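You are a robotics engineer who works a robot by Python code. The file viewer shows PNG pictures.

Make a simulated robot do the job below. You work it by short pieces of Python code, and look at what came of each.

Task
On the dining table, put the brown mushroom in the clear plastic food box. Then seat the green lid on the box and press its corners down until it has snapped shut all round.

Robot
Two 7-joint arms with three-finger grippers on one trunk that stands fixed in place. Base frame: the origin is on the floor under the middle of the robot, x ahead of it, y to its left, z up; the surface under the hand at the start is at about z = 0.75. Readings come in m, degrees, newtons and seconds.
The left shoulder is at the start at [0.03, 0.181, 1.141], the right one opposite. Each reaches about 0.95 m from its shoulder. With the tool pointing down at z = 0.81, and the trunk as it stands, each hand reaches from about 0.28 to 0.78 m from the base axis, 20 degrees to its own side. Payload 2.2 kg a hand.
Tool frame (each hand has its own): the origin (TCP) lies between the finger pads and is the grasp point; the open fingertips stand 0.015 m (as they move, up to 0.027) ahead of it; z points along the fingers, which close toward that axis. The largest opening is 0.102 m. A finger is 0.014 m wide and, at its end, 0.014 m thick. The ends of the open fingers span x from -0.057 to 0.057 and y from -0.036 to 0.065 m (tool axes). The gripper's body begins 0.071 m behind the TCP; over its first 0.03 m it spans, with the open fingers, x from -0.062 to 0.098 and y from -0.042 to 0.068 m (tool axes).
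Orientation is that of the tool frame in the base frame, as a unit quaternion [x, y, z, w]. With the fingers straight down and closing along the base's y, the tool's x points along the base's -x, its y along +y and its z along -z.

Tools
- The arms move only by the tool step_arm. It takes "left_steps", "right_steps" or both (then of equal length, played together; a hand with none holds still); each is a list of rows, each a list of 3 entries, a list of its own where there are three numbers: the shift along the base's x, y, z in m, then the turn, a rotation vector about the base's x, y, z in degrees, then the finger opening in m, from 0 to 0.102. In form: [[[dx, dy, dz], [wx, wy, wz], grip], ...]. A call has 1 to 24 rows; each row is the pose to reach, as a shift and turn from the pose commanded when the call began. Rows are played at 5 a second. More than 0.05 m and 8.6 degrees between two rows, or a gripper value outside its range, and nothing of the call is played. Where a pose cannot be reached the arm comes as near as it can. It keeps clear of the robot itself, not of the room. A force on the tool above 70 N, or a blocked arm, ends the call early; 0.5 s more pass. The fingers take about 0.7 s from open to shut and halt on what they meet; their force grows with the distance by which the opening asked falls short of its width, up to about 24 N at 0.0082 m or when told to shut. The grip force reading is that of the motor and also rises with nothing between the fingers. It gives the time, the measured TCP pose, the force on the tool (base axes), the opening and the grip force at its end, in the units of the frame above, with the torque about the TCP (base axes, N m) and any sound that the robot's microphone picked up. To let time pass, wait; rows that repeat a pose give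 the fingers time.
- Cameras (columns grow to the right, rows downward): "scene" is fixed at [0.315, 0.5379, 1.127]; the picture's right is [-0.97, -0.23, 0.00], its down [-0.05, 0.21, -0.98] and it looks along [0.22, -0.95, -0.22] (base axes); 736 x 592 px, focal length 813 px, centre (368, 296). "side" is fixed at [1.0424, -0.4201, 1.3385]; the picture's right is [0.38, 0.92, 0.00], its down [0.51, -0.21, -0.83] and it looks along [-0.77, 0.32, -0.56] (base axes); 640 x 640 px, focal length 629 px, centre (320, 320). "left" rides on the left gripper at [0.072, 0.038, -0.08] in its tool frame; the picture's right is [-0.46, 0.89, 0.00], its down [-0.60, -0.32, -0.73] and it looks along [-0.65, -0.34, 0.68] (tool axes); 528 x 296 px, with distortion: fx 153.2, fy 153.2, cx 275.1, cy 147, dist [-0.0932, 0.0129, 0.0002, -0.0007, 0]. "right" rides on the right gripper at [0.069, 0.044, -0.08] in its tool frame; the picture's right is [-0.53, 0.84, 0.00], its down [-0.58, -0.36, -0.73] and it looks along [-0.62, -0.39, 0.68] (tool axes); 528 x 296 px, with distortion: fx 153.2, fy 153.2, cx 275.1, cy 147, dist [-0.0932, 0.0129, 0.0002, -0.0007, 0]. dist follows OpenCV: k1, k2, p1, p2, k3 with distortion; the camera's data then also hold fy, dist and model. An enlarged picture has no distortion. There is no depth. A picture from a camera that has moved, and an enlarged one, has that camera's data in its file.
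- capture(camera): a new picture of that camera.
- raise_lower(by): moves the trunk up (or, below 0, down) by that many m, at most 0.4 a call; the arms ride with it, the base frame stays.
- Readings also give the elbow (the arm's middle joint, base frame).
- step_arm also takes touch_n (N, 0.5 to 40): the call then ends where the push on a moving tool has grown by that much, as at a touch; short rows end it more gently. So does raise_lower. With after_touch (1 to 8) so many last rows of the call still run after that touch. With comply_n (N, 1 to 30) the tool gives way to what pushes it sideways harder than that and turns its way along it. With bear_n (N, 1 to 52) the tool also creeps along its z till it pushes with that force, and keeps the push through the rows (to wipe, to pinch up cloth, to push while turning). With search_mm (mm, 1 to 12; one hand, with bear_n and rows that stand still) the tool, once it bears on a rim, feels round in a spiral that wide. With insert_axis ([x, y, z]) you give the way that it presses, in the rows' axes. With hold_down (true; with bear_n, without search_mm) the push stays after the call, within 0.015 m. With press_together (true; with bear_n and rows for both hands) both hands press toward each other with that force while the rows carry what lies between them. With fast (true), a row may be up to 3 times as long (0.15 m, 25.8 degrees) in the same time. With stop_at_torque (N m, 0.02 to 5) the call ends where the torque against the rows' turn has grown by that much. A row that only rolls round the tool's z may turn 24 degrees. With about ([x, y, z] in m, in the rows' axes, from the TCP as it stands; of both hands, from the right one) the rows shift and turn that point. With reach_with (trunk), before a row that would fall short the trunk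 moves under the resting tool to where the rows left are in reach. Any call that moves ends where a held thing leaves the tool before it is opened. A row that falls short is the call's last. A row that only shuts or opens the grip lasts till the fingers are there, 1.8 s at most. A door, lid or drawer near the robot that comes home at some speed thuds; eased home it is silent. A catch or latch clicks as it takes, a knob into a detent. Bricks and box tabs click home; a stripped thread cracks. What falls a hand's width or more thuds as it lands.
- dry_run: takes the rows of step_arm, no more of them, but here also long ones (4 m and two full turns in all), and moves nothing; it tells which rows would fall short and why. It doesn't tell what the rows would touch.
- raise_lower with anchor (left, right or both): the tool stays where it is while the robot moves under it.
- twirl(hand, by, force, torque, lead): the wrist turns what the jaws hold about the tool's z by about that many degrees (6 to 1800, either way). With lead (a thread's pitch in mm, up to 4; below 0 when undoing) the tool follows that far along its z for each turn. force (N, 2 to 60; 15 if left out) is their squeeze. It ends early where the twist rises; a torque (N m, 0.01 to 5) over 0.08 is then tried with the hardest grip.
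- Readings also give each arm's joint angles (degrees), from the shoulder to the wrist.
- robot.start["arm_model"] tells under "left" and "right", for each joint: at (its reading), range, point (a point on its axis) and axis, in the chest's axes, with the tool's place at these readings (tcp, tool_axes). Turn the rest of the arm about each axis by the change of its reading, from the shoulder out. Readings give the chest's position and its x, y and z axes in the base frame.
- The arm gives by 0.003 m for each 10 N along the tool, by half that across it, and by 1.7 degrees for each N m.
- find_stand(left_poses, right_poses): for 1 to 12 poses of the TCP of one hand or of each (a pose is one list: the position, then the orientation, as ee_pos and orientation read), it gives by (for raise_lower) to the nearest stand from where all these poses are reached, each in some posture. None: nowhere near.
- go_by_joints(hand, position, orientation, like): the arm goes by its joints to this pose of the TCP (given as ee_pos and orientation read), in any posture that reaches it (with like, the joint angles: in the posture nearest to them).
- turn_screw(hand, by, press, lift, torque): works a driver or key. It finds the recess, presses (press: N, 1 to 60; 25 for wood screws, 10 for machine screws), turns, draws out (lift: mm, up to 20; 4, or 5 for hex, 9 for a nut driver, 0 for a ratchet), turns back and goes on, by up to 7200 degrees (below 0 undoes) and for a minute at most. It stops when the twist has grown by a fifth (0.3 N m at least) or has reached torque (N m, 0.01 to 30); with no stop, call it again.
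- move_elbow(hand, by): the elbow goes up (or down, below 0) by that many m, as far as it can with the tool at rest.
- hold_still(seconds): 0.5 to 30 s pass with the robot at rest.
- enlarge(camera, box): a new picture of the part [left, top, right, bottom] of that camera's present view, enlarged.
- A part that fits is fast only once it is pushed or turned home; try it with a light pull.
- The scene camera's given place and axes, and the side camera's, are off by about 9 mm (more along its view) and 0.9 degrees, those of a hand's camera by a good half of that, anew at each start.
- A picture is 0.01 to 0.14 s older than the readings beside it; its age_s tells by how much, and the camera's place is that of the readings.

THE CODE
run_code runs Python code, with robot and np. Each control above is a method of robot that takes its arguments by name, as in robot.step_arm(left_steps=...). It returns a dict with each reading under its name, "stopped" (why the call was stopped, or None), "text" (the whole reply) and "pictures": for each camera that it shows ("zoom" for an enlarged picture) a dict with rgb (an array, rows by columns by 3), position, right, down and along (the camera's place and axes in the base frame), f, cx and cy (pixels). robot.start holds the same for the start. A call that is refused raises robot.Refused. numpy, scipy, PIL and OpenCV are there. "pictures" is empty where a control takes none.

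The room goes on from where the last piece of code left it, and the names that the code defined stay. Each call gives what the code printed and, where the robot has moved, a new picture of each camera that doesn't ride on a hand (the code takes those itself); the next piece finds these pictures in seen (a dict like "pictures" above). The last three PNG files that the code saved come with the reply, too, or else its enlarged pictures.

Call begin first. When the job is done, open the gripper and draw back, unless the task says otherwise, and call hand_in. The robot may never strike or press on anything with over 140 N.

Request:
begin()

```text
The code runs in /workdir/runs/start0.
clock: 0.0
left_ee_pos: [0.5477, 0.0905, 1.0814]
left_orientation: [0.001, 1.0, 0.001, -0.002]
left_force: [0.8, -0.5, 0.3]
left_wrist_torque: [-0.01, 0.02, -0.01]
left_gripper_width: 0.1
left_grip_force: 0.1
left_joint angles: [-15.5, 25.8, 11.7, 86.7, -21.8, 63.0, 26.7]
left_elbow: [0.2471, 0.2246, 1.4385]
right_ee_pos: [0.4779, -0.4386, 1.11]
right_orientation: [0.001, 1.0, 0.001, -0.001]
right_force: [0.4, -0.2, -0.5]
right_wrist_torque: [0.02, 0.02, -0.03]
right_gripper_width: 0.1
right_grip_force: 0.1
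right_joint angles: [21.0, 10.3, 10.3, 87.1, -20.4, 66.1, -13.6]
right_elbow: [0.1569, -0.3436, 1.4468]
trunk travel left (down, up): [-0.225, 0.315]
chest position: [0.0037, -0.0009, 1.1394]
chest axes: [[1.0, -0.0004, -0.003], [0.0004, 1.0, 0.001], [0.003, -0.001, 1.0]]
at 0 s; pictures: scene, side
```

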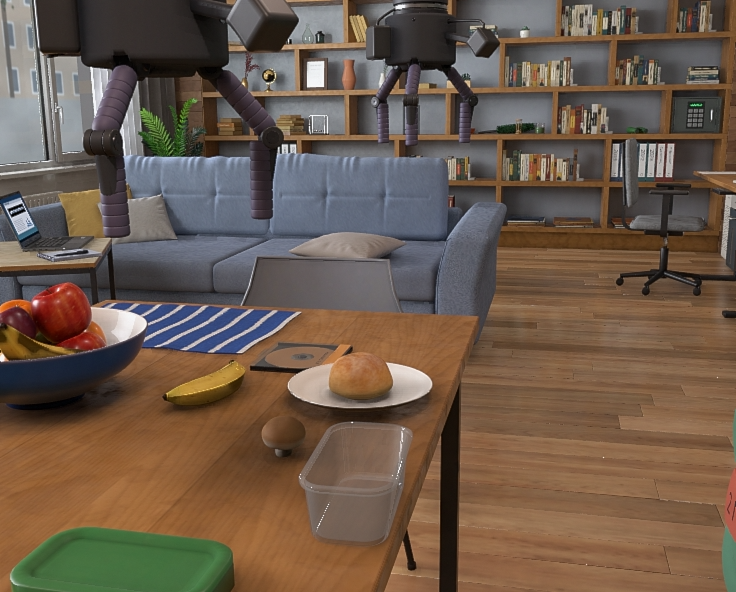

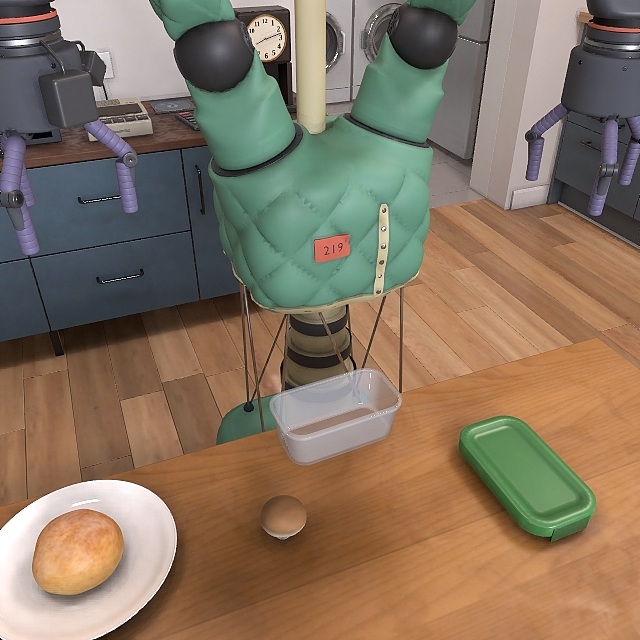

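```python
print(robot.start.keys())
print(robot.start["arm_model"])
for k,v in robot.start["pictures"].items():
    print(k,{a:b for a,b in v.items() if a!='rgb'})
from PIL import Image
r=robot.enlarge(camera="side",box=[240,340,440,560]); Image.fromarray(r["pictures"]["zoom"]["rgb"]).save("a.png")
print({a:b for a,b in r["pictures"]["zoom"].items() if a!='rgb'})
r=robot.enlarge(camera="side",box=[440,390,620,570]); Image.fromarray(r["pictures"]["zoom"]["rgb"]).save("b.png")
r=robot.enlarge(camera="scene",box=[240,390,440,560]); Image.fromarray(r["pictures"]["zoom"]["rgb"]).save("c.png")
```

```text
dict_keys(['stopped', 'text', 'clock', 'left_ee_pos', 'left_orientation', 'left_force', 'left_wrist_torque', 'left_gripper_width', 'left_grip_force', 'left_joint angles', 'left_elbow', 'right_ee_pos', 'right_orientation', 'right_force', 'right_wrist_torque', 'right_gripper_width', 'right_grip_force', 'right_joint angles', 'right_elbow', 'trunk travel left (down, up)', 'chest position', 'chest axes', 'pictures', 'arm_model'])
{'left': {'at': [-15.49, 25.84, 11.65, 86.73, -21.8, 62.99, 26.67], 'range': [[-129.0, 129.0], [-84.0, 118.0], [-26.0, 95.0], [2.0, 147.0], [-164.0, 164.0], [-115.0, 115.0], [-172.0, 172.0]], 'point': [[0.027, 0.1248, -0.1561], [0.0266, 0.1824, 0.0012], [0.1047, 0.2199, 0.1672], [0.2432, 0.2269, 0.2986], [0.352, 0.188, 0.2804], [0.5395, 0.0938, 0.1747], [0.5399, 0.0937, 0.1047]], 'axis': [[-0.0028, 0.3439, 0.939], [0.2681, 0.9049, -0.3306], [0.2681, 0.9049, -0.3306], [0.2681, 0.9049, -0.3306], [-0.7982, 0.4008, 0.4497], [0.4493, 0.8934, 0.0012], [-0.005, 0.0012, 1.0]], 'slides': [False, False, False, False, False, False, False], 'tcp': [0.5407, 0.0935, -0.0538], 'tool_axes': [[-1.0, 0.0005, -0.005], [0.0005, 1.0, -0.0012], [0.005, -0.0012, -1.0]]}, 'right':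 {'at': [20.98, 10.32, 10.29, 87.13, -20.44, 66.11, -13.64], 'range': [[-129.0, 129.0], [-84.0, 118.0], [-26.0, 95.0], [2.0, 147.0], [-164.0, 164.0], [-115.0, 115.0], [-172.0, 172.0]], 'point': [[0.027, -0.1228, -0.1558], [0.0266, -0.1801, 0.0016], [0.0574, -0.2543, 0.1707], [0.1517, -0.3438, 0.3106], [0.2609, -0.384, 0.299], [0.4702, -0.4348, 0.2049], [0.4706, -0.4349, 0.1349]], 'axis': [[0.0028, 0.3419, -0.9397], [0.3571, 0.8774, 0.3203], [0.3571, 0.8774, 0.3203], [0.3571, 0.8774, 0.3203], [0.8905, -0.2163, -0.4003], [0.2362, 0.9717, 0.0003], [0.0051, -0.0009, -1.0]], 'slides': [False, False, False, False, False, False, False], 'tcp': [0.4714, -0.4351, -0.0236], 'tool_axes': [[-1.0, 0.0004, -0.0051], [0.0004, 1.0, -0.0009], [0.0051, -0.0009, -1.0]]}}
scene {'position': array([0.315 , 0.5379, 1.127 ]), 'right': array([-0.9733, -0.2294,  0.    ]), 'down': array([-0.0504,  0.2138, -0.9756]), 'along': array([ 0.2238, -0.9496, -0.2196]), 'f': 813.3, 'cx': 368.0, 'cy': 296.0, 'age_s': 0.08}
right {'position': array([ 0.4084, -0.3942,  1.1906]), 'right': array([ 0.535 ,  0.8449, -0.0015]), 'down': array([ 0.5776, -0.3645,  0.7304]), 'along': array([ 0.6166, -0.3917, -0.6829]), 'f': 153.2, 'cx': 275.1, 'cy': 147.0, 'fy': 153.2, 'dist': array([-0.0932,  0.0129,  0.0002, -0.0007,  0.    ]), 'model': 'radial', 'age_s': 0.024}
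left {'position': array([0.4754, 0.129 , 1.1629]), 'right': array([4.674e-01, 8.840e-01, 8.000e-04]), 'down': array([ 0.6031, -0.3197,  0.7308]), 'along': array([ 0.6463, -0.3411, -0.6826]), 'f': 153.2, 'cx': 275.1, 'cy': 147.0, 'fy': 153.2, 'dist': array([-0.0932,  0.0129,  0.0002, -0.0007,  0.    ]), 'model': 'radial', 'age_s': 0.053}
side {'position': array([ 1.0424, -0.4201,  1.3385]), 'right': array([0.3804, 0.9248, 0.    ]), 'down': array([ 0.5146, -0.2117, -0.8309]), 'along': array([-0.7684,  0.3161, -0.5564]), 'f': 628.6, 'cx': 320.0, 'cy': 320.0, 'age_s': 0.113}
{'position': array([ 1.0424, -0.4201,  1.3385]), 'right': array([0.3804, 0.9248, 0.    ]), 'down': array([ 0.5146, -0.2117, -0.8309]), 'along': array([-0.7684,  0.3161, -0.5564]), 'f': 1828.6, 'cx': 261.8, 'cy': -58.2, 'age_s': 0.113}
at 0 s; pictures: a.png, b.png, c.png
```

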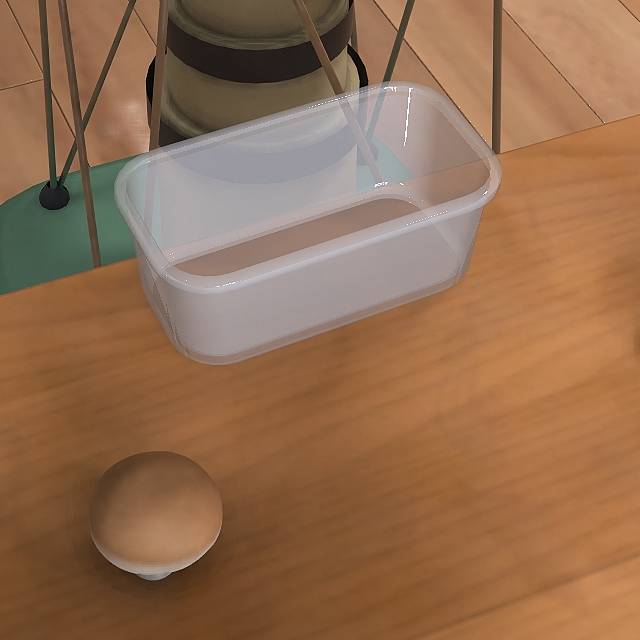

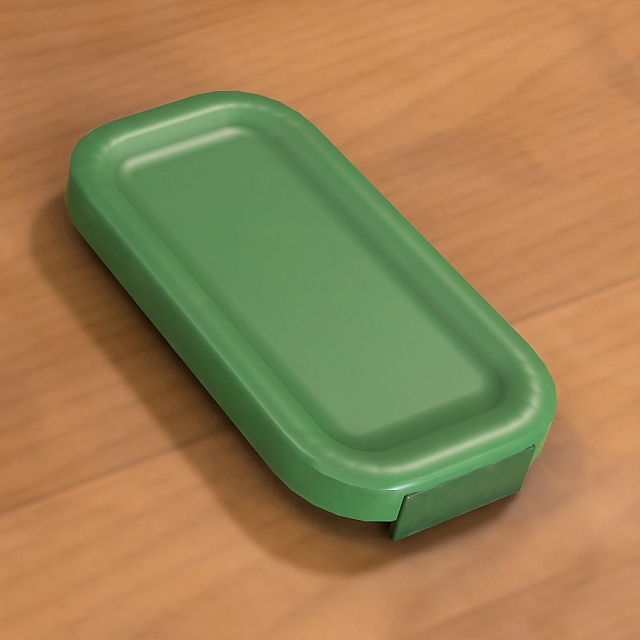

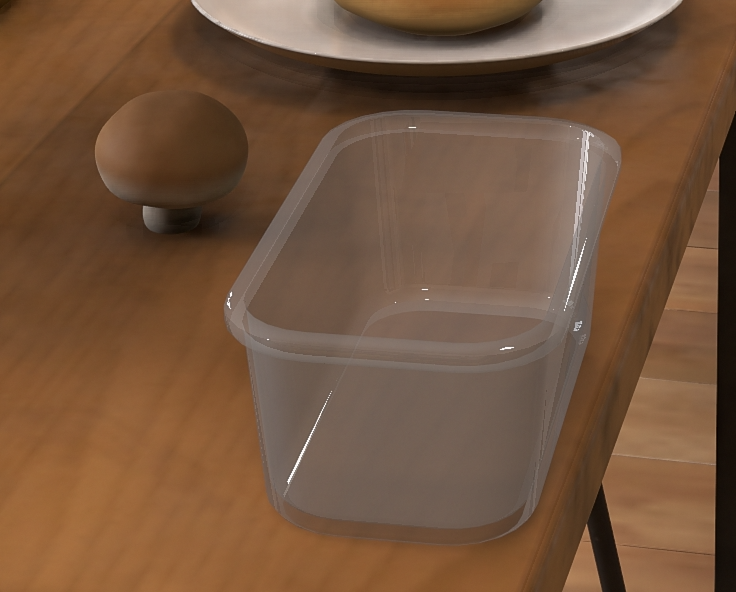

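```python
import cv2
from scipy.spatial.transform import Rotation as R
np.set_printoptions(precision=4,suppress=True)
def ray(p,u,v):
    if 'dist' in p and p.get('dist') is not None:
        K=np.array([[p['f'],0,p['cx']],[0,p.get('fy',p['f']),p['cy']],[0,0,1]])
        x,y=cv2.undistortPointsIter(np.array([[[u,v]]],float),K,np.array(p['dist']),None,None,(3,100,1e-9))[0,0]
    else:
        x=(u-p['cx'])/p['f'];y=(v-p['cy'])/p['f']
    d=p['right']*x+p['down']*y+p['along']
    return np.array(p['position']),d/np.linalg.norm(d)
def onz(p,u,v,z):
    o,d=ray(p,u,v); return o+d*(z-o[2])/d[2]
def tri(*obs):
    A=np.zeros((3,3));b=np.zeros(3);rs=[]
    for p,u,v in obs:
        o,d=ray(p,u,v);M=np.eye(3)-np.outer(d,d);A+=M;b+=M@o;rs.append((o,M))
    X=np.linalg.solve(A,b)
    return X,[float(np.linalg.norm(M@(X-o))) for o,M in rs]
def proj(p,X):
    X=np.atleast_2d(X)-p['position']
    c=np.stack([X@p['right'],X@p['down'],X@p['along']],1)
    x=c[:,0]/c[:,2];y=c[:,1]/c[:,2]
    if p.get('dist') is not None:
        k1,k2,p1,p2,k3=p['dist'];r2=x*x+y*y;f=1+k1*r2+k2*r2**2+k3*r2**3
        x,y=x*f+2*p1*x*y+p2*(r2+2*x*x),y*f+p1*(r2+2*y*y)+2*p2*x*y
    return np.stack([p['f']*x+p['cx'],p.get('fy',p['f'])*y+p['cy']],1)
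def save(p,n,s=1):
    im=Image.fromarray(p['rgb'] if isinstance(p,dict) else p)
    if s!=1: im=im.resize((int(im.width*s),int(im.height*s)),Image.LANCZOS)
    im.save(n)
S0=robot.start['pictures']
print('mush',tri((S0['scene'],283,432),(S0['side'],284,514)))
for nm,u,v in [('box',283,437),('box',402,404),('box',375,367),('box',268,397)]:
    print(nm,onz(S0['side'],u,v,0.81))
for nm,u,v in [('box',298,490),('box',405,490),('box',413,427),('box',333,421)]:
    print(nm,onz(S0['scene'],u,v,0.81))
for nm,u,v in [('lid',457,430),('lid',513,413),('lid',600,507),('lid',540,535)]:
    print(nm,onz(S0['side'],u,v,0.77))
save(S0['left'],'a.png',2);save(S0['right'],'b.png',2)
r=robot.enlarge(camera="scene",box=[0,440,260,592]); save(r["pictures"]["zoom"],"c.png")
```

```text
mush (array([ 0.6062, -0.2825,  0.775 ]), [0.0012998076875037577, 0.0012998076875036836])
box [ 0.5258 -0.2549  0.81  ]
box [ 0.5277 -0.0967  0.81  ]
box [ 0.4472 -0.0944  0.81  ]
box [ 0.4507 -0.2485  0.81  ]
box [ 0.5221 -0.078   0.81  ]
box [ 0.4324 -0.0992  0.81  ]
box [ 0.4512 -0.2428  0.81  ]
box [ 0.5363 -0.24    0.81  ]
lid [ 0.5601 -0.0308  0.77  ]
lid [0.5608 0.0558 0.77  ]
lid [0.727  0.0504 0.77  ]
lid [ 0.7318 -0.0364  0.77  ]
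at 0 s; pictures: a.png, b.png, c.png
```

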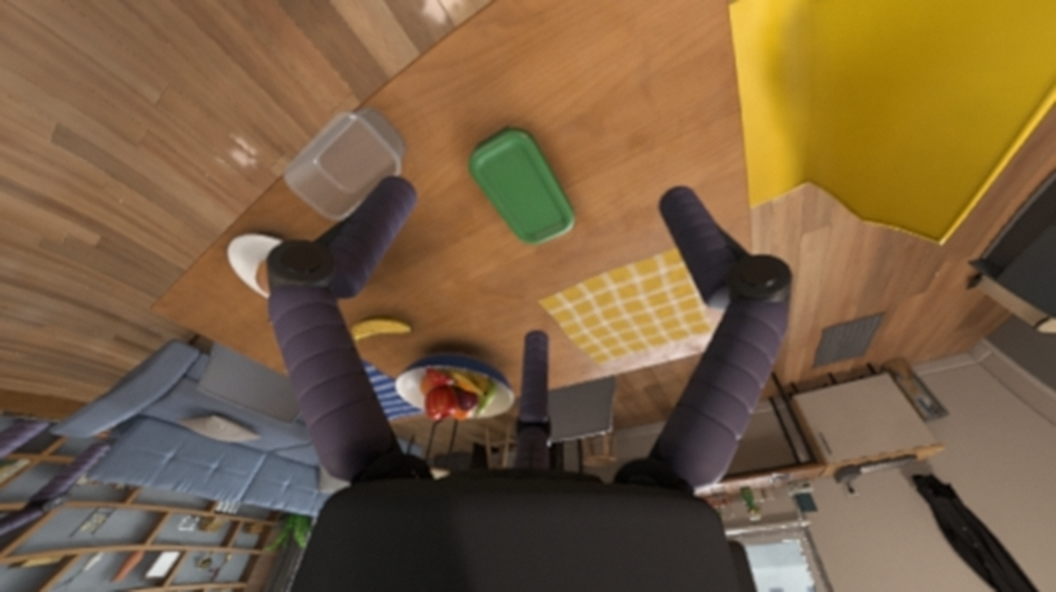

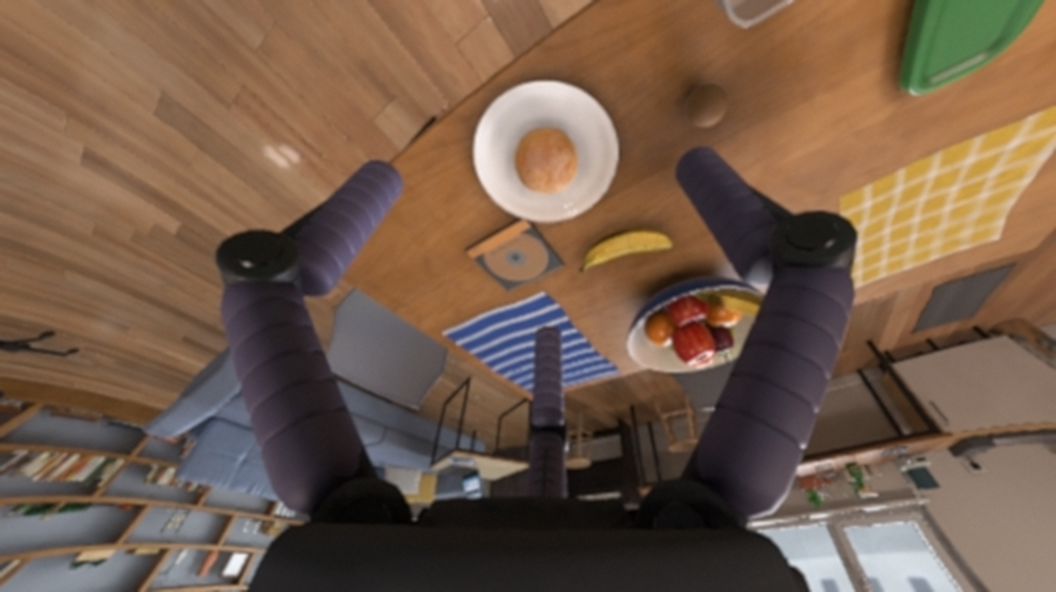

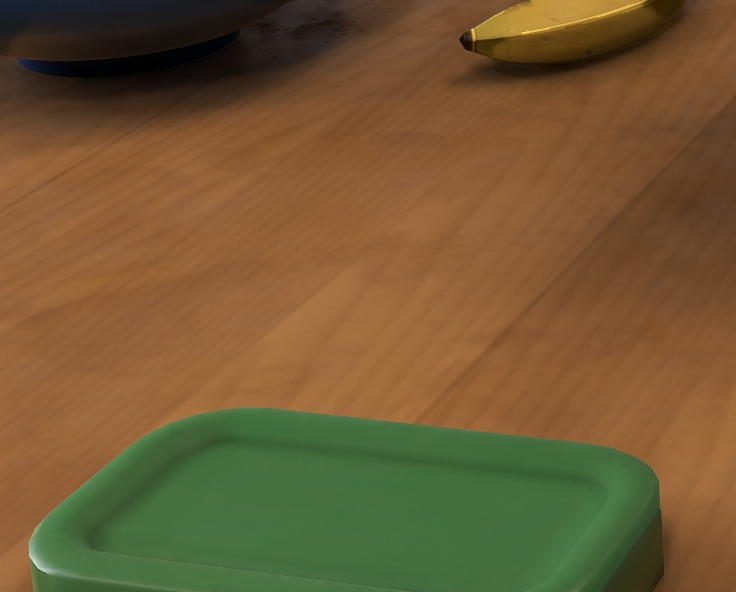

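```python
ST=dict(robot.start)
def upd(r):
    for k,v in r.items():
        if k not in('pictures','text'): ST[k]=v
    return r
def pose(h): return np.array(ST[h+'_ee_pos'],float),R.from_quat(ST[h+'_orientation'])
CMD={h:pose(h) for h in('left','right')}
GR={'left':0.102,'right':0.102}
DOWN=R.from_quat([0,1,0,0])
def ori(yaw=0,tilt=None):
    o=R.from_euler('z',yaw,degrees=True)*DOWN
    if tilt is not None: o=R.from_rotvec(tilt,degrees=True)*o
    return o
def rows_to(h,p,o=None,g=None,step=0.03,astep=6,hold=1,n=None):
    p0,o0=CMD[h]
    if o is None:o=o0
    if g is None:g=GR[h]
    d=np.array(p,float)-p0;w=(o*o0.inv()).as_rotvec(degrees=True)
    if n is None: n=max(1,int(np.ceil(max(np.linalg.norm(d)/step,np.linalg.norm(w)/astep))))
    return d,w,n,g,o
def show(r,h):
    p,o=pose(h)
    print(h,'stop:',r.get('stopped'),'pos',p,'F',r.get(h+'_force'),'T',r.get(h+'_wrist_torque'),'w',r.get(h+'_gripper_width'),'gf',r.get(h+'_grip_force'),'t',r.get('clock'), {k:v for k,v in r.items() if 'sound' in k or 'hear' in k})
def go(h,p,o=None,g=None,step=0.03,astep=6,hold=1,quiet=False,**kw):
    d,w,n,g,o=rows_to(h,p,o,g,step,astep)
    if n+hold>24:
        p0,o0=CMD[h];f=20/n
        r=go(h,p0+d*f,R.from_rotvec(w*f,degrees=True)*o0,g,step*1.001,astep*1.001,0,True,**kw)
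        if r['stopped']: 
            show(r,h);return r
        return go(h,p,o,g,step,astep,hold,quiet,**kw)
    rows=[[(d*min(i+1,n)/n).tolist(),(w*min(i+1,n)/n).tolist(),float(g)] for i in range(n+hold)]
    r=upd(robot.step_arm(**{h+'_steps':rows},**kw));GR[h]=g
    if r['stopped'] or 'bear_n' in kw or 'comply_n' in kw: CMD[h]=pose(h)
    else: CMD[h]=(np.array(p,float),o)
    if not quiet: show(r,h)
    return r
def grip(h,g,n=2,**kw):
    r=upd(robot.step_arm(**{h+'_steps':[[[0,0,0],[0,0,0],float(g)]]*n},**kw));GR[h]=g;show(r,h);return r
def cap(c):
    r=robot.capture(camera=c);p=dict(r['pictures'][c]);return p
def zoom(c,box):
    r=robot.enlarge(camera=c,box=[int(round(x)) for x in box]);p=dict(r['pictures']['zoom']);p['cam']=c
    if c in('left','right'): p['tp'],p['to']=pose(c)
    return p
def zoom_at(c,pts,m=6):
    p=cap(c);uv=proj(p,np.array(pts));H,W=p['rgb'].shape[:2]
    lo=uv.min(0)-m;hi=uv.max(0)+m
    return zoom(c,[max(lo[0],0),max(lo[1],0),min(hi[0],W),min(hi[1],H)])
r=go('left',[0.63,0.02,0.90],ori(0))
print(r['text']);print(r.keys(), r['pictures'].keys())
p=cap('left');save(p,'a.png',2)
LIDP=[[x,y,0.76] for x in(0.555,0.735) for y in(-0.04,0.06)]
z=zoom_at('left',LIDP);save(z,'b.png');print({a:b for a,b in z.items() if a!='rgb'},z['rgb'].shape)
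VL=[z]
```

```text
left stop: None pos [0.6289 0.0213 0.9026] F [1.1, -0.1, -0.7] T [-0.05, -0.05, 0.01] w 0.1 gf 0.1 t 3.0 {}
clock: 3.0
left_ee_pos: [0.6289, 0.0213, 0.9026]
left_orientation: [0.0, 1.0, -0.001, 0.001]
left_force: [1.1, -0.1, -0.7]
left_wrist_torque: [-0.05, -0.05, 0.01]
left_gripper_width: 0.1
left_grip_force: 0.1
left_joint angles: [-13.7, 52.7, 14.0, 67.1, -24.4, 53.3, 29.6]
left_elbow: [0.3528, 0.1598, 1.311]
right_ee_pos: [0.4782, -0.4386, 1.1101]
right_orientation: [0.001, 1.0, 0.001, -0.001]
right_force: [0.7, 0.7, -0.3]
right_wrist_torque: [0.03, 0.01, 0.0]
right_gripper_width: 0.1
right_grip_force: 0.0
right_joint angles: [21.0, 10.3, 10.3, 87.1, -20.4, 66.2, -13.6]
right_elbow: [0.1569, -0.3436, 1.4468]
left joints allow a turn about the tool's z of: [200.0, -140.0]
trunk travel left (down, up): [-0.225, 0.315]
chest position: [0.0042, -0.0012, 1.1394]
chest axes: [[1.0, 0.0, -0.0034], [0.0, 1.0, 0.0013], [0.0034, -0.0013, 1.0]]
dict_keys(['stopped', 'text', 'clock', 'left_ee_pos', 'left_orientation', 'left_force', 'left_wrist_torque', 'left_gripper_width', 'left_grip_force', 'left_joint angles', 'left_elbow', 'right_ee_pos', 'right_orientation', 'right_force', 'right_wrist_torque', 'right_gripper_width', 'right_grip_force', 'right_joint angles', 'right_elbow', "left joints allow a turn about the tool's z of", 'trunk travel left (down, up)', 'chest position', 'chest axes', 'pictures']) dict_keys([])
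{'position': array([0.5576, 0.0608, 0.9833]), 'right': array([ 0.4661,  0.8847, -0.    ]), 'down': array([ 0.6025, -0.3174,  0.7323]), 'along': array([ 0.6478, -0.3413, -0.681 ]), 'f': 287.2, 'cx': 289.7, 'cy': 309.3, 'age_s': 0.034, 'cam': 'left', 'tp': array([0.6289, 0.0213, 0.9026]), 'to': Rotation.from_matrix(array([[-1.   ,  0.   ,  0.002],
                            [-0.   ,  1.   , -0.002],
                            [-0.002, -0.002, -1.   ]]))} (296, 528, 3)
at 3 s; pictures: scene, side, a.png, b.png
```

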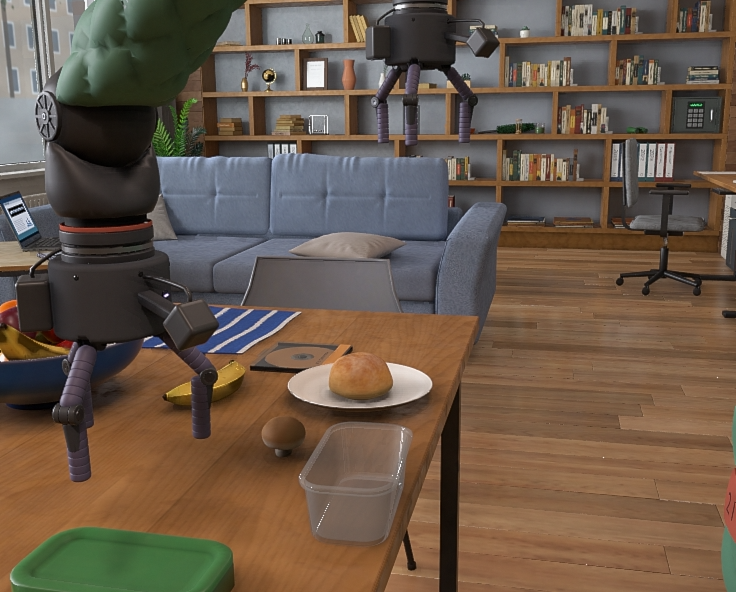

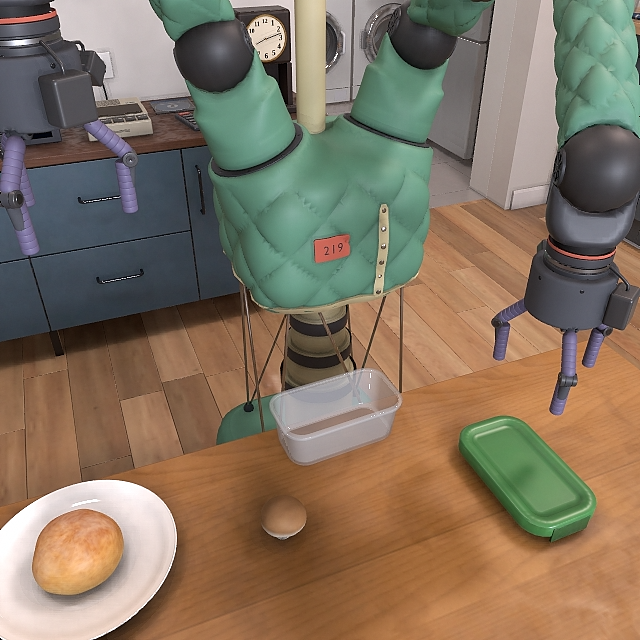

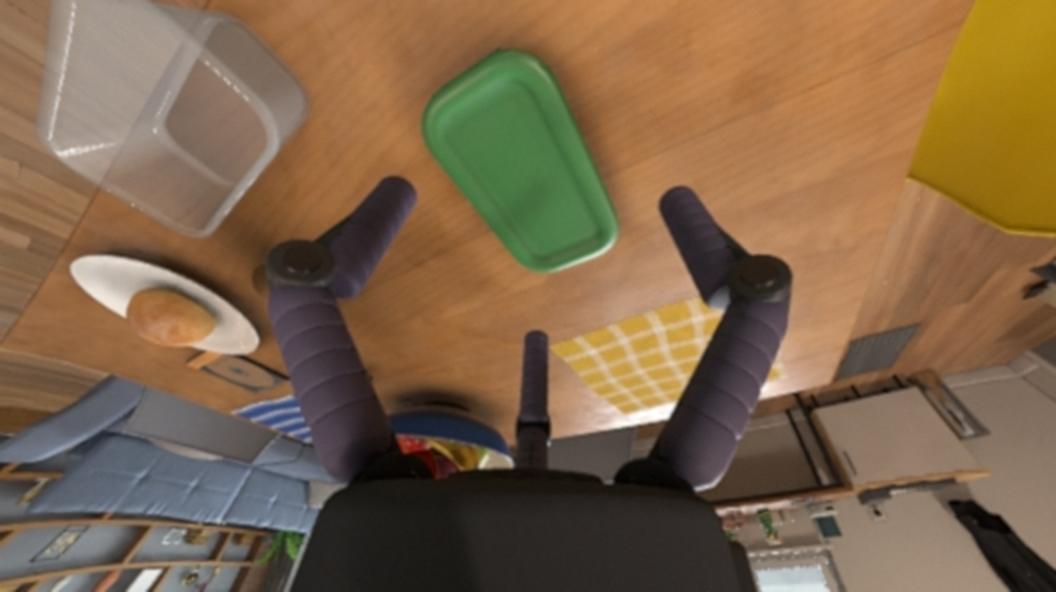

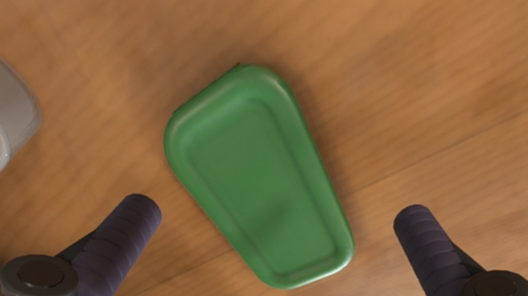

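```python
def tiles(c,pts,m=5,mag=3.0):
    p=cap(c);uv=proj(p,np.array(pts));H,W=p['rgb'].shape[:2]
    lo=np.maximum(uv.min(0)-m,0);hi=np.minimum(uv.max(0)+m,[W,H])
    tw,th=W/mag,H/mag
    nx=max(1,int(np.ceil((hi[0]-lo[0]-tw)/(tw*.85)))+1);ny=max(1,int(np.ceil((hi[1]-lo[1]-th)/(th*.85)))+1)
    xs=np.linspace(lo[0],hi[0]-tw,nx) if nx>1 else [np.clip((lo[0]+hi[0]-tw)/2,0,W-tw)]
    ys=np.linspace(lo[1],hi[1]-th,ny) if ny>1 else [np.clip((lo[1]+hi[1]-th)/2,0,H-th)]
    T=[zoom(c,[x,y,x+tw,y+th]) for y in ys for x in xs]
    f=float(np.mean([t['f'] for t in T]))
    ext=np.array([[(0-t['cx'])/t['f'],(0-t['cy'])/t['f'],(W-t['cx'])/t['f'],(H-t['cy'])/t['f']] for t in T])
    x0,y0=ext[:,0].min(),ext[:,1].min();x1,y1=ext[:,2].max(),ext[:,3].max()
    w,h=int((x1-x0)*f),int((y1-y0)*f);acc=np.zeros((h,w,3));ws=np.zeros((h,w,1))
    cx,cy=-x0*f,-y0*f
    wt=np.minimum.outer(np.minimum(np.arange(H),np.arange(H)[::-1]),np.minimum(np.arange(W),np.arange(W)[::-1])).astype(np.float32)
    for t in T:
        s=f/t['f'];M=np.array([[s,0,cx-s*t['cx']+0.5*(s-1)],[0,s,cy-s*t['cy']+0.5*(s-1)]])
        a=cv2.warpAffine(t['rgb'],M,(w,h),flags=cv2.INTER_CUBIC);k=cv2.warpAffine(wt,M,(w,h))[...,None]
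        acc+=a*k;ws+=k
    o=dict(T[0]);o.update(rgb=(acc/np.maximum(ws,1e-6)).clip(0,255).astype(np.uint8),f=f,cx=cx,cy=cy)
    return o
def ortho(p,xr,yr,z,res=0.00025,grid=0.01):
    # picture: up=+x, left=+y
    xs=np.arange(xr[1],xr[0],-res);ys=np.arange(yr[1],yr[0],-res)
    X,Y=np.meshgrid(xs,ys,indexing='ij')
    uv=proj(p,np.stack([X.ravel(),Y.ravel(),np.full(X.size,z)],1)).reshape(*X.shape,2).astype(np.float32)-0.5
    im=cv2.remap(p['rgb'],uv[...,0],uv[...,1],cv2.INTER_CUBIC)
    if grid:
        for x in np.arange(np.ceil(xr[0]/grid)*grid,xr[1],grid):
            i=int(round((xr[1]-x)/res));cv2.line(im,(0,i),(8,i),(255,255,255),1);cv2.putText(im,'%.2f'%x,(10,i+4),0,0.35,(255,255,255),1)
            for y in np.arange(np.ceil(yr[0]/grid)*grid,yr[1],grid):
                j=int(round((yr[1]-y)/res));cv2.circle(im,(j,i),1,(255,255,0),-1)
        for y in np.arange(np.ceil(yr[0]/grid)*grid,yr[1],grid):
            j=int(round((yr[1]-y)/res));cv2.putText(im,'%.2f'%y,(j-15,12),0,0.35,(255,255,255),1)
    return im
m=tiles('left',LIDP,mag=4);VL=[m];save(m,'a.png');print(m['rgb'].shape,m['f'])
save(ortho(m,(0.54,0.75),(-0.06,0.08),0.765),'b.png')
s=zoom('side',[440,390,620,570]);SL=s
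save(ortho(s,(0.54,0.75),(-0.06,0.08),0.765),'c.png')
```

```text
(555, 570, 3) 541.4333333333333
at 3 s; pictures: a.png, b.png, c.png
```

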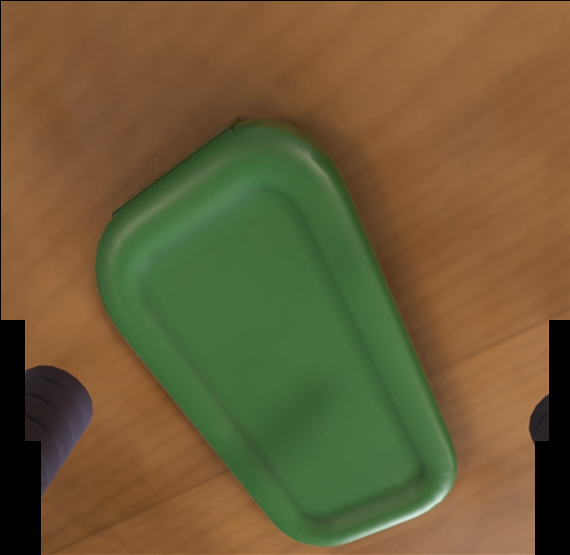

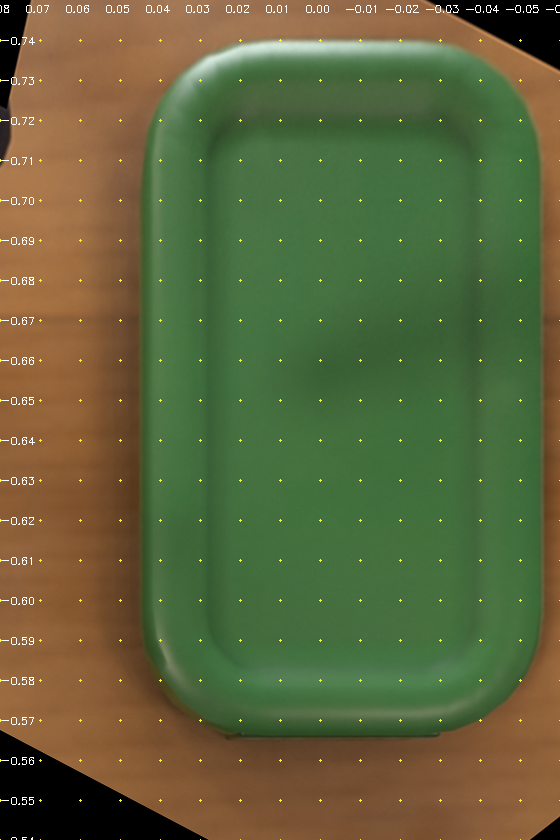

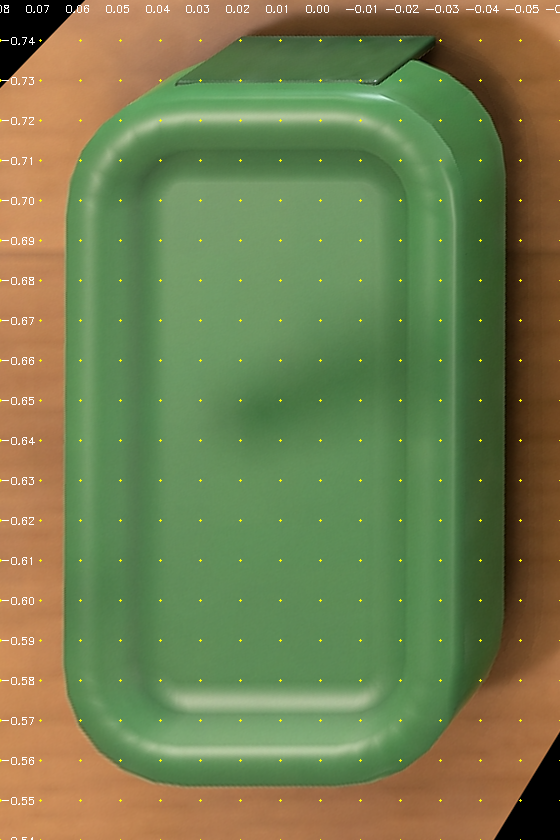

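```python
import time
def full(c,mag=2.5,box=(90,0,460,170)):
    p=cap(c)
    pts=[]
    for u,v in [(box[0],box[1]),(box[2],box[1]),(box[0],box[3]),(box[2],box[3]),((box[0]+box[2])/2,box[1])]:
        o,d=ray(p,u,v);pts.append(o+d)
    return tiles(c,pts,m=0,mag=mag)
DATA={'left':[],'right':[]}
t=time.time();m=full('left',3);print(time.time()-t,m['rgb'].shape,m['f']);DATA['left'].append(m);save(m,'a.png')
r=go('left',[0.62,0.05,0.86],ori(-60))
m=full('left',3);DATA['left'].append(m);save(m,'b.png')
r=go('left',[0.66,0.04,0.88],ori(-130))
m=full('left',3);DATA['left'].append(m);save(m,'c.png')
```

```text
6.5860772132873535 (512, 1153, 3) 383.6333333333334
left stop: None pos [0.6185 0.052  0.8596] F [-0.1, 0.1, -0.1] T [0.04, -0.02, 0.0] w 0.1 gf 0.0 t 5.5 {}
left stop: None pos [0.6598 0.0423 0.8819] F [-0.3, 0.1, -0.2] T [-0.01, 0.02, 0.0] w 0.1 gf 0.1 t 8.5 {}
at 8 s; pictures: scene, side, a.png, b.png, c.png
```

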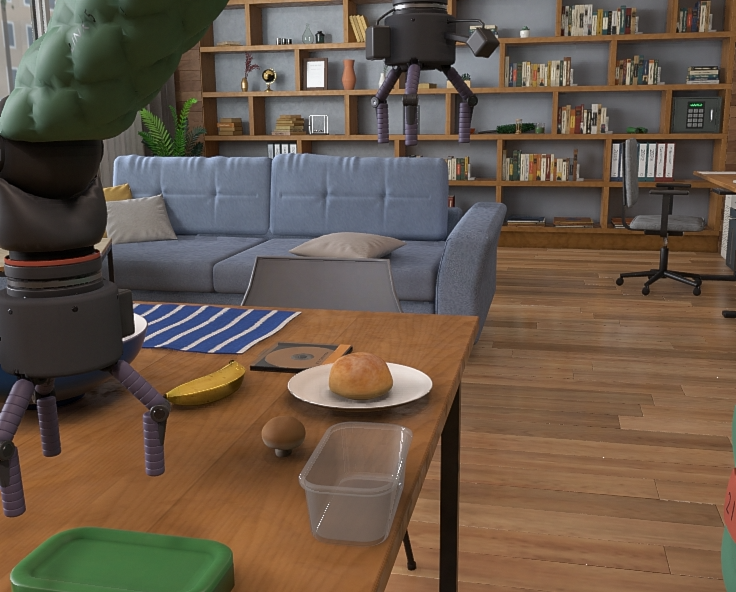

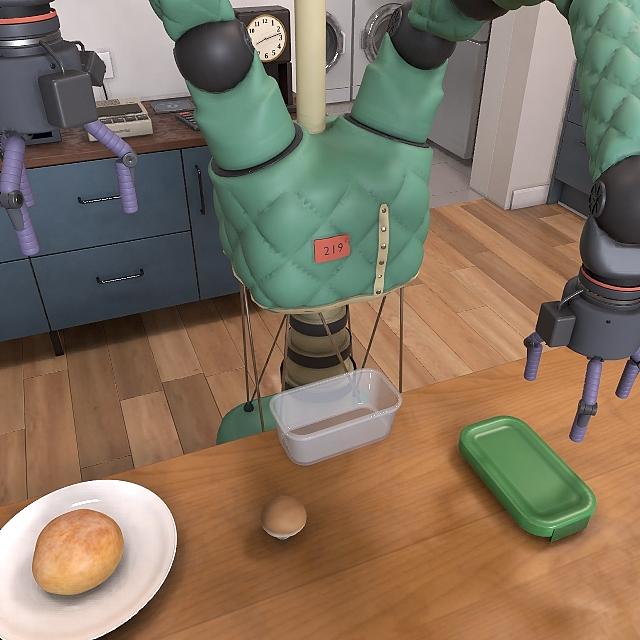

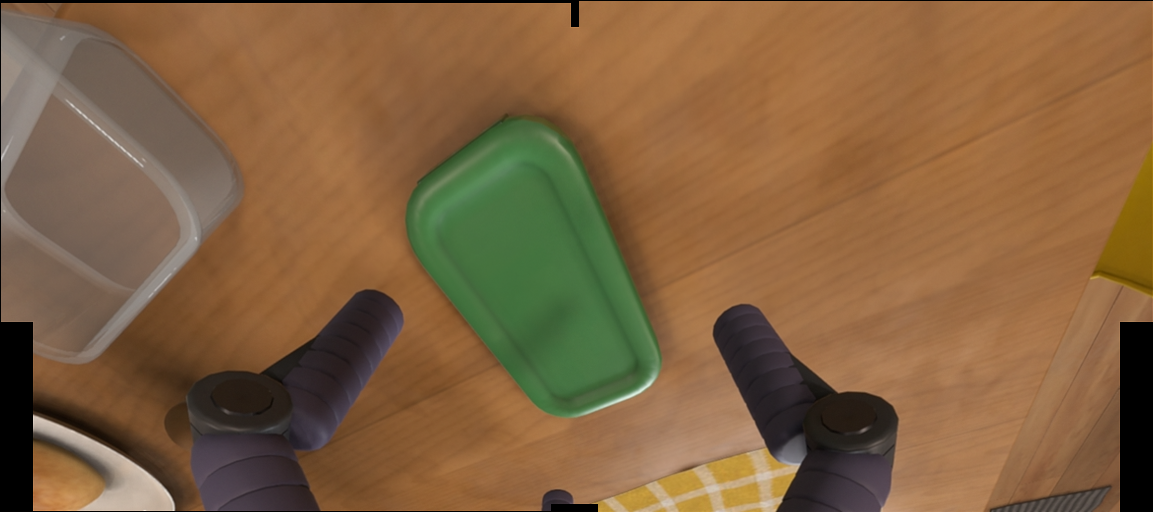

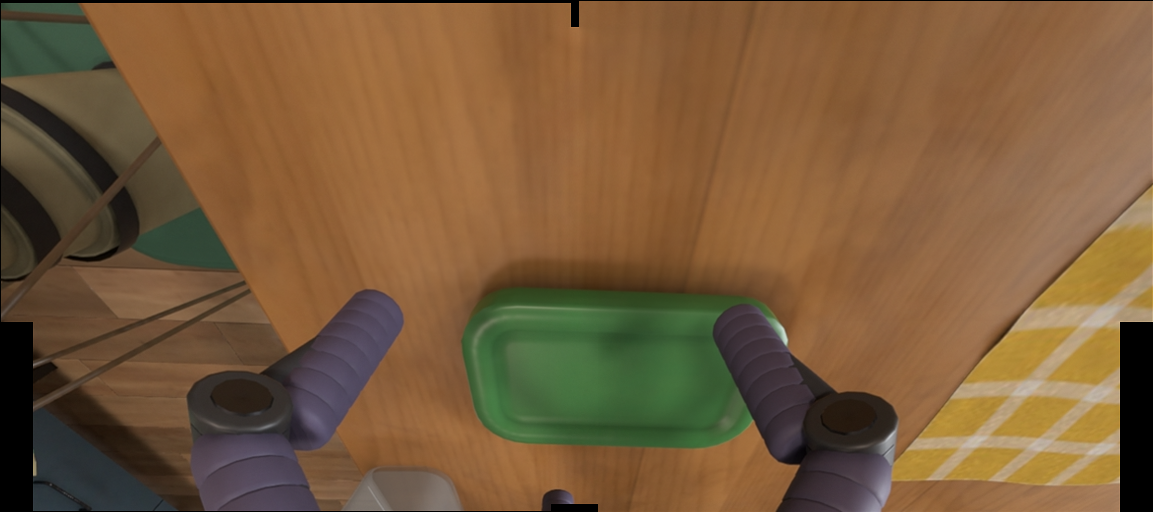

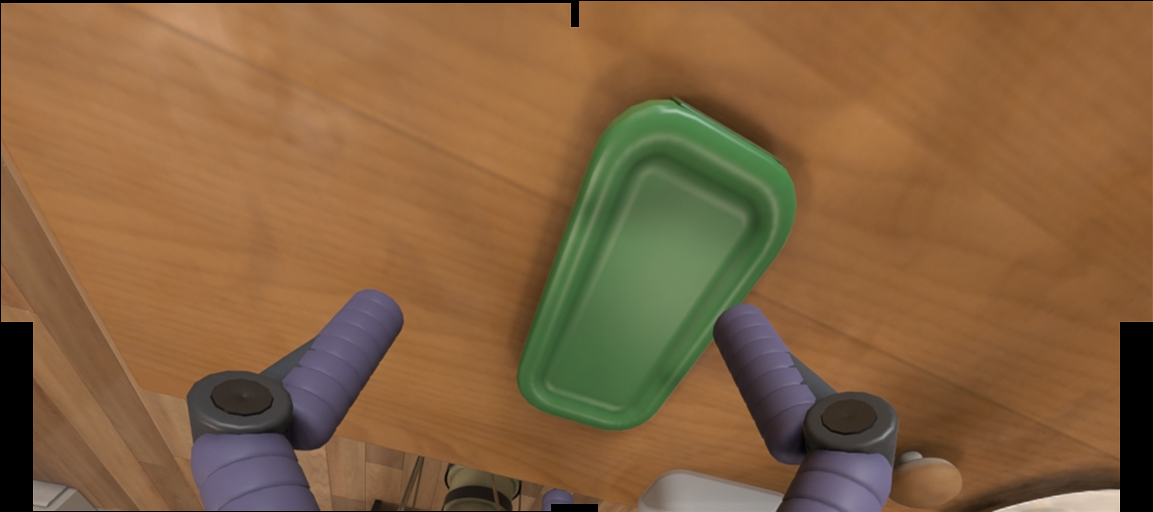

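```python
r=go('left',[0.645,0.17,0.86],ori(-62))
m=full('left',3);DATA['left'].append(m)
r=go('left',[0.645,0.15,0.795],ori(-62))
m=full('left',3);DATA['left'].append(m)
LIDP=[[x,y,z] for x in(0.555,0.745) for y in(-0.055,0.06) for z in (0.745,0.78)]
m=tiles('left',LIDP,m=2,mag=7);LOW1=m;save(m,'a.png',1.5)
r=go('left',[0.60,0.15,0.88],ori(-30))
m=full('left',3);DATA['left'].append(m)
r=go('left',[0.50,0.01,0.88],ori(28))
m=full('left',3);DATA['left'].append(m);save(m,'b.png')
r=go('left',[0.48,0.01,0.80],ori(28))
m=tiles('left',LIDP,m=2,mag=7);LOW2=m;save(m,'c.png',1.5)
m=full('left',3);DATA['left'].append(m)
```

```text
left stop: None pos [0.6435 0.1714 0.8629] F [-0.4, -0.4, -0.3] T [0.02, -0.01, -0.02] w 0.1 gf 0.0 t 11.4 {}
left stop: None pos [0.6434 0.1519 0.7962] F [0.2, 0.2, 0.4] T [-0.03, 0.0, -0.03] w 0.1 gf 0.0 t 12.5 {}
left stop: None pos [0.5983 0.1522 0.881 ] F [-0.5, 0.5, 0.0] T [-0.01, 0.0, 0.01] w 0.1 gf 0.0 t 14.5 {}
left stop: None pos [0.4999 0.0125 0.8813] F [-0.1, 0.5, -0.2] T [0.0, 0.0, 0.01] w 0.1 gf 0.1 t 17.1 {}
left stop: None pos [0.4793 0.0099 0.8005] F [0.2, 0.4, 0.4] T [0.0, -0.02, -0.01] w 0.1 gf 0.1 t 18.3 {}
at 18 s; pictures: scene, side, a.png, b.png, c.png
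```

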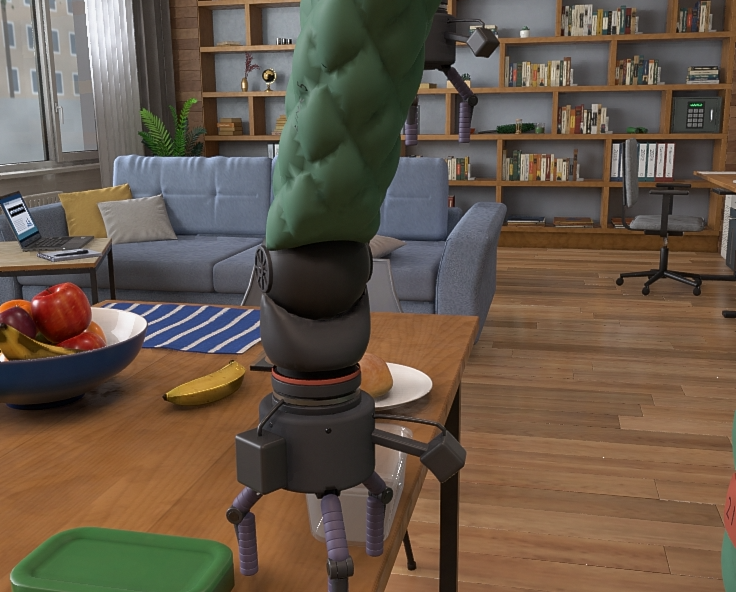

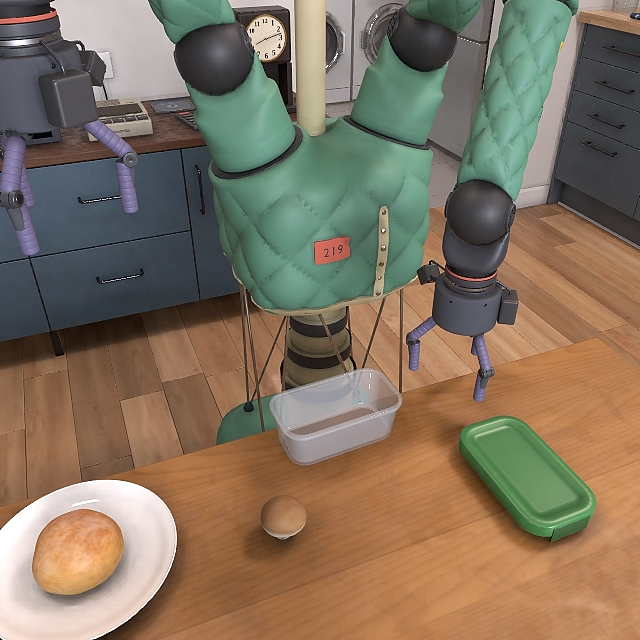

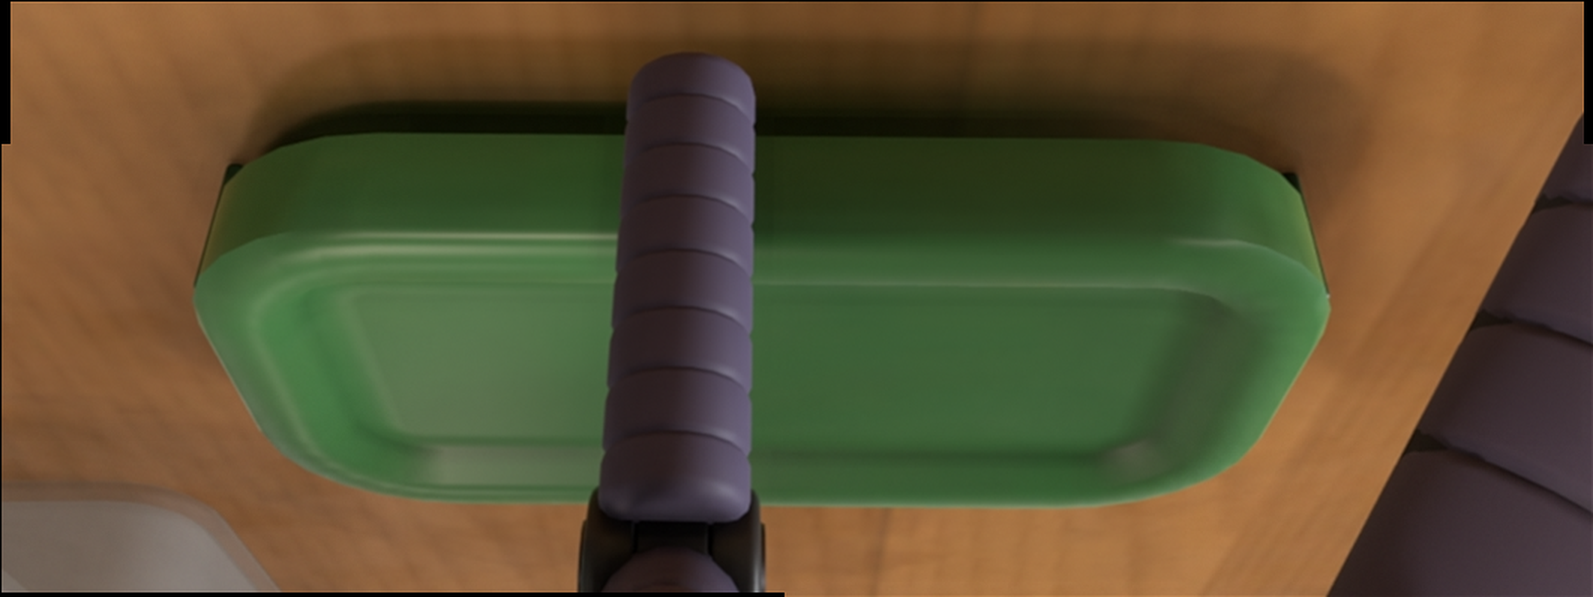

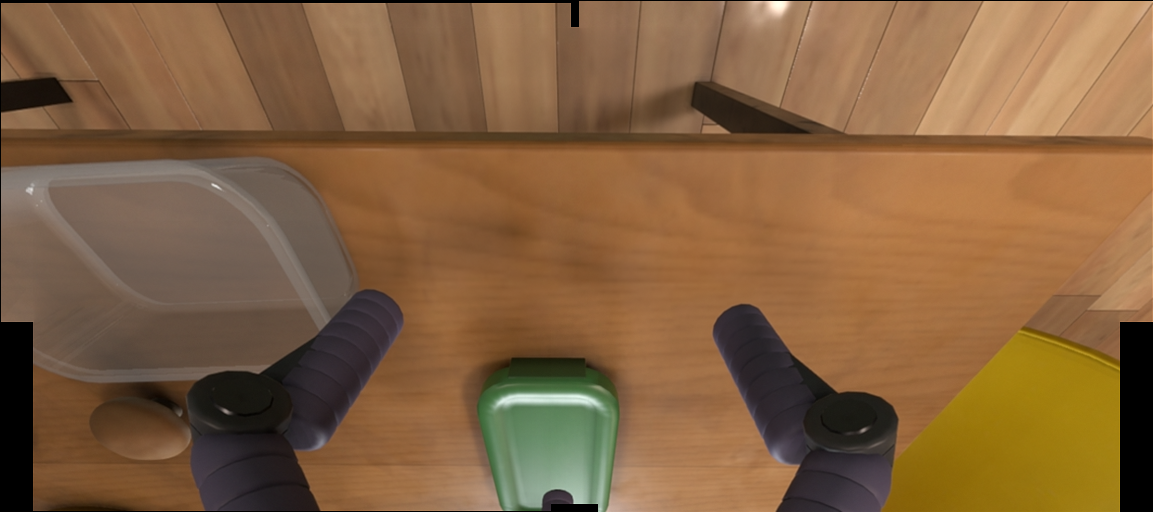

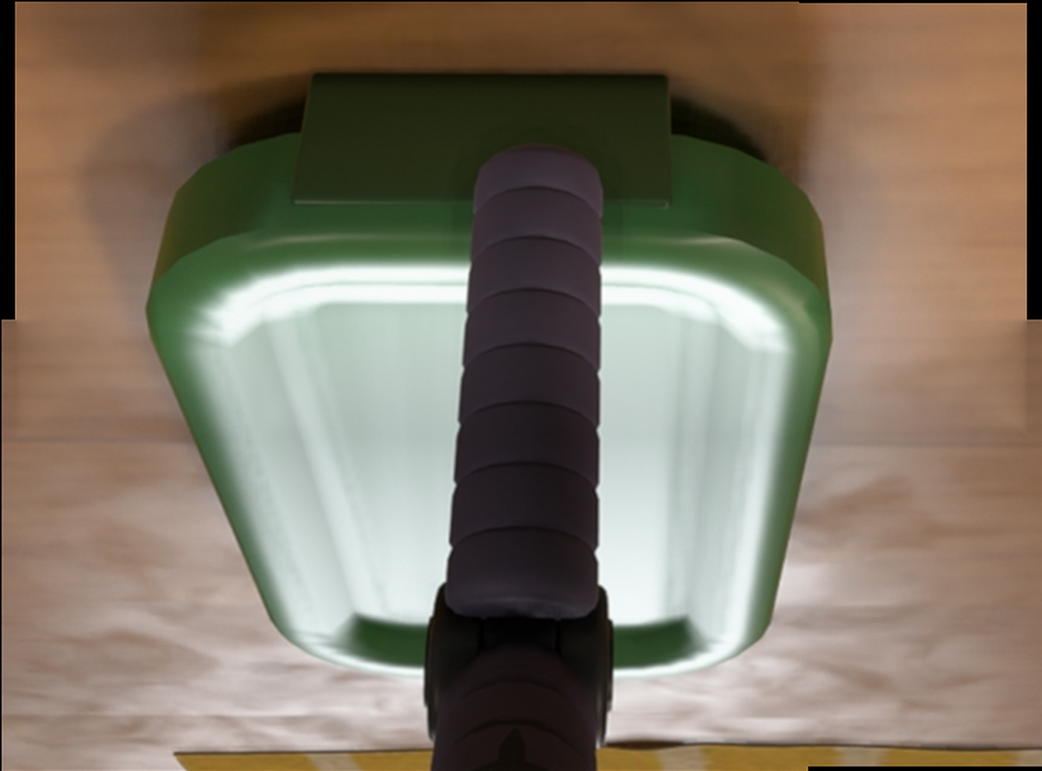

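```python
r=go('left',[0.49,0.01,0.90],ori(28))
r=go('left',[0.50,-0.10,0.90],ori(-62))
m=full('left',3);DATA['left'].append(m);save(m,'a.png')
r=go('left',[0.52,-0.17,0.92],ori(-152))
m=full('left',3);DATA['left'].append(m);save(m,'b.png')
r=go('left',[0.55,-0.16,0.92],ori(28))
m=full('left',3);DATA['left'].append(m);save(m,'c.png')
r=go('left',[0.58,-0.08,0.95],ori(90))
m=full('left',3);DATA['left'].append(m)
r=go('left',[0.55,0.22,0.95],ori(0))
```

```text
left stop: None pos [0.4894 0.0124 0.9016] F [-0.2, 0.1, -0.7] T [-0.03, 0.01, 0.0] w 0.1 gf 0.1 t 19.8 {}
left stop: None pos [ 0.4975 -0.0971  0.9008] F [0.5, 0.1, 0.3] T [0.01, 0.01, -0.06] w 0.1 gf 0.0 t 23.2 {}
left stop: None pos [ 0.5181 -0.1677  0.9217] F [0.1, 0.4, -0.1] T [-0.02, -0.01, 0.0] w 0.1 gf 0.1 t 27.1 {}
left stop: None pos [ 0.5288 -0.1643  0.9207] F [-0.5, 0.8, 0.0] T [-0.01, 0.02, 0.01] w 0.1 gf 0.0 t 30.5 {}
left stop: None pos [ 0.5575 -0.0846  0.9507] F [0.7, -0.1, -0.4] T [0.03, -0.01, 0.0] w 0.1 gf 0.1 t 33.2 {}
left stop: None pos [0.5423 0.074  0.9514] F [-0.7, -0.7, 1.1] T [0.02, -0.03, -0.01] w 0.1 gf 0.0 t 35.5 {}
at 36 s; pictures: scene, side, a.png, b.png, c.png
```

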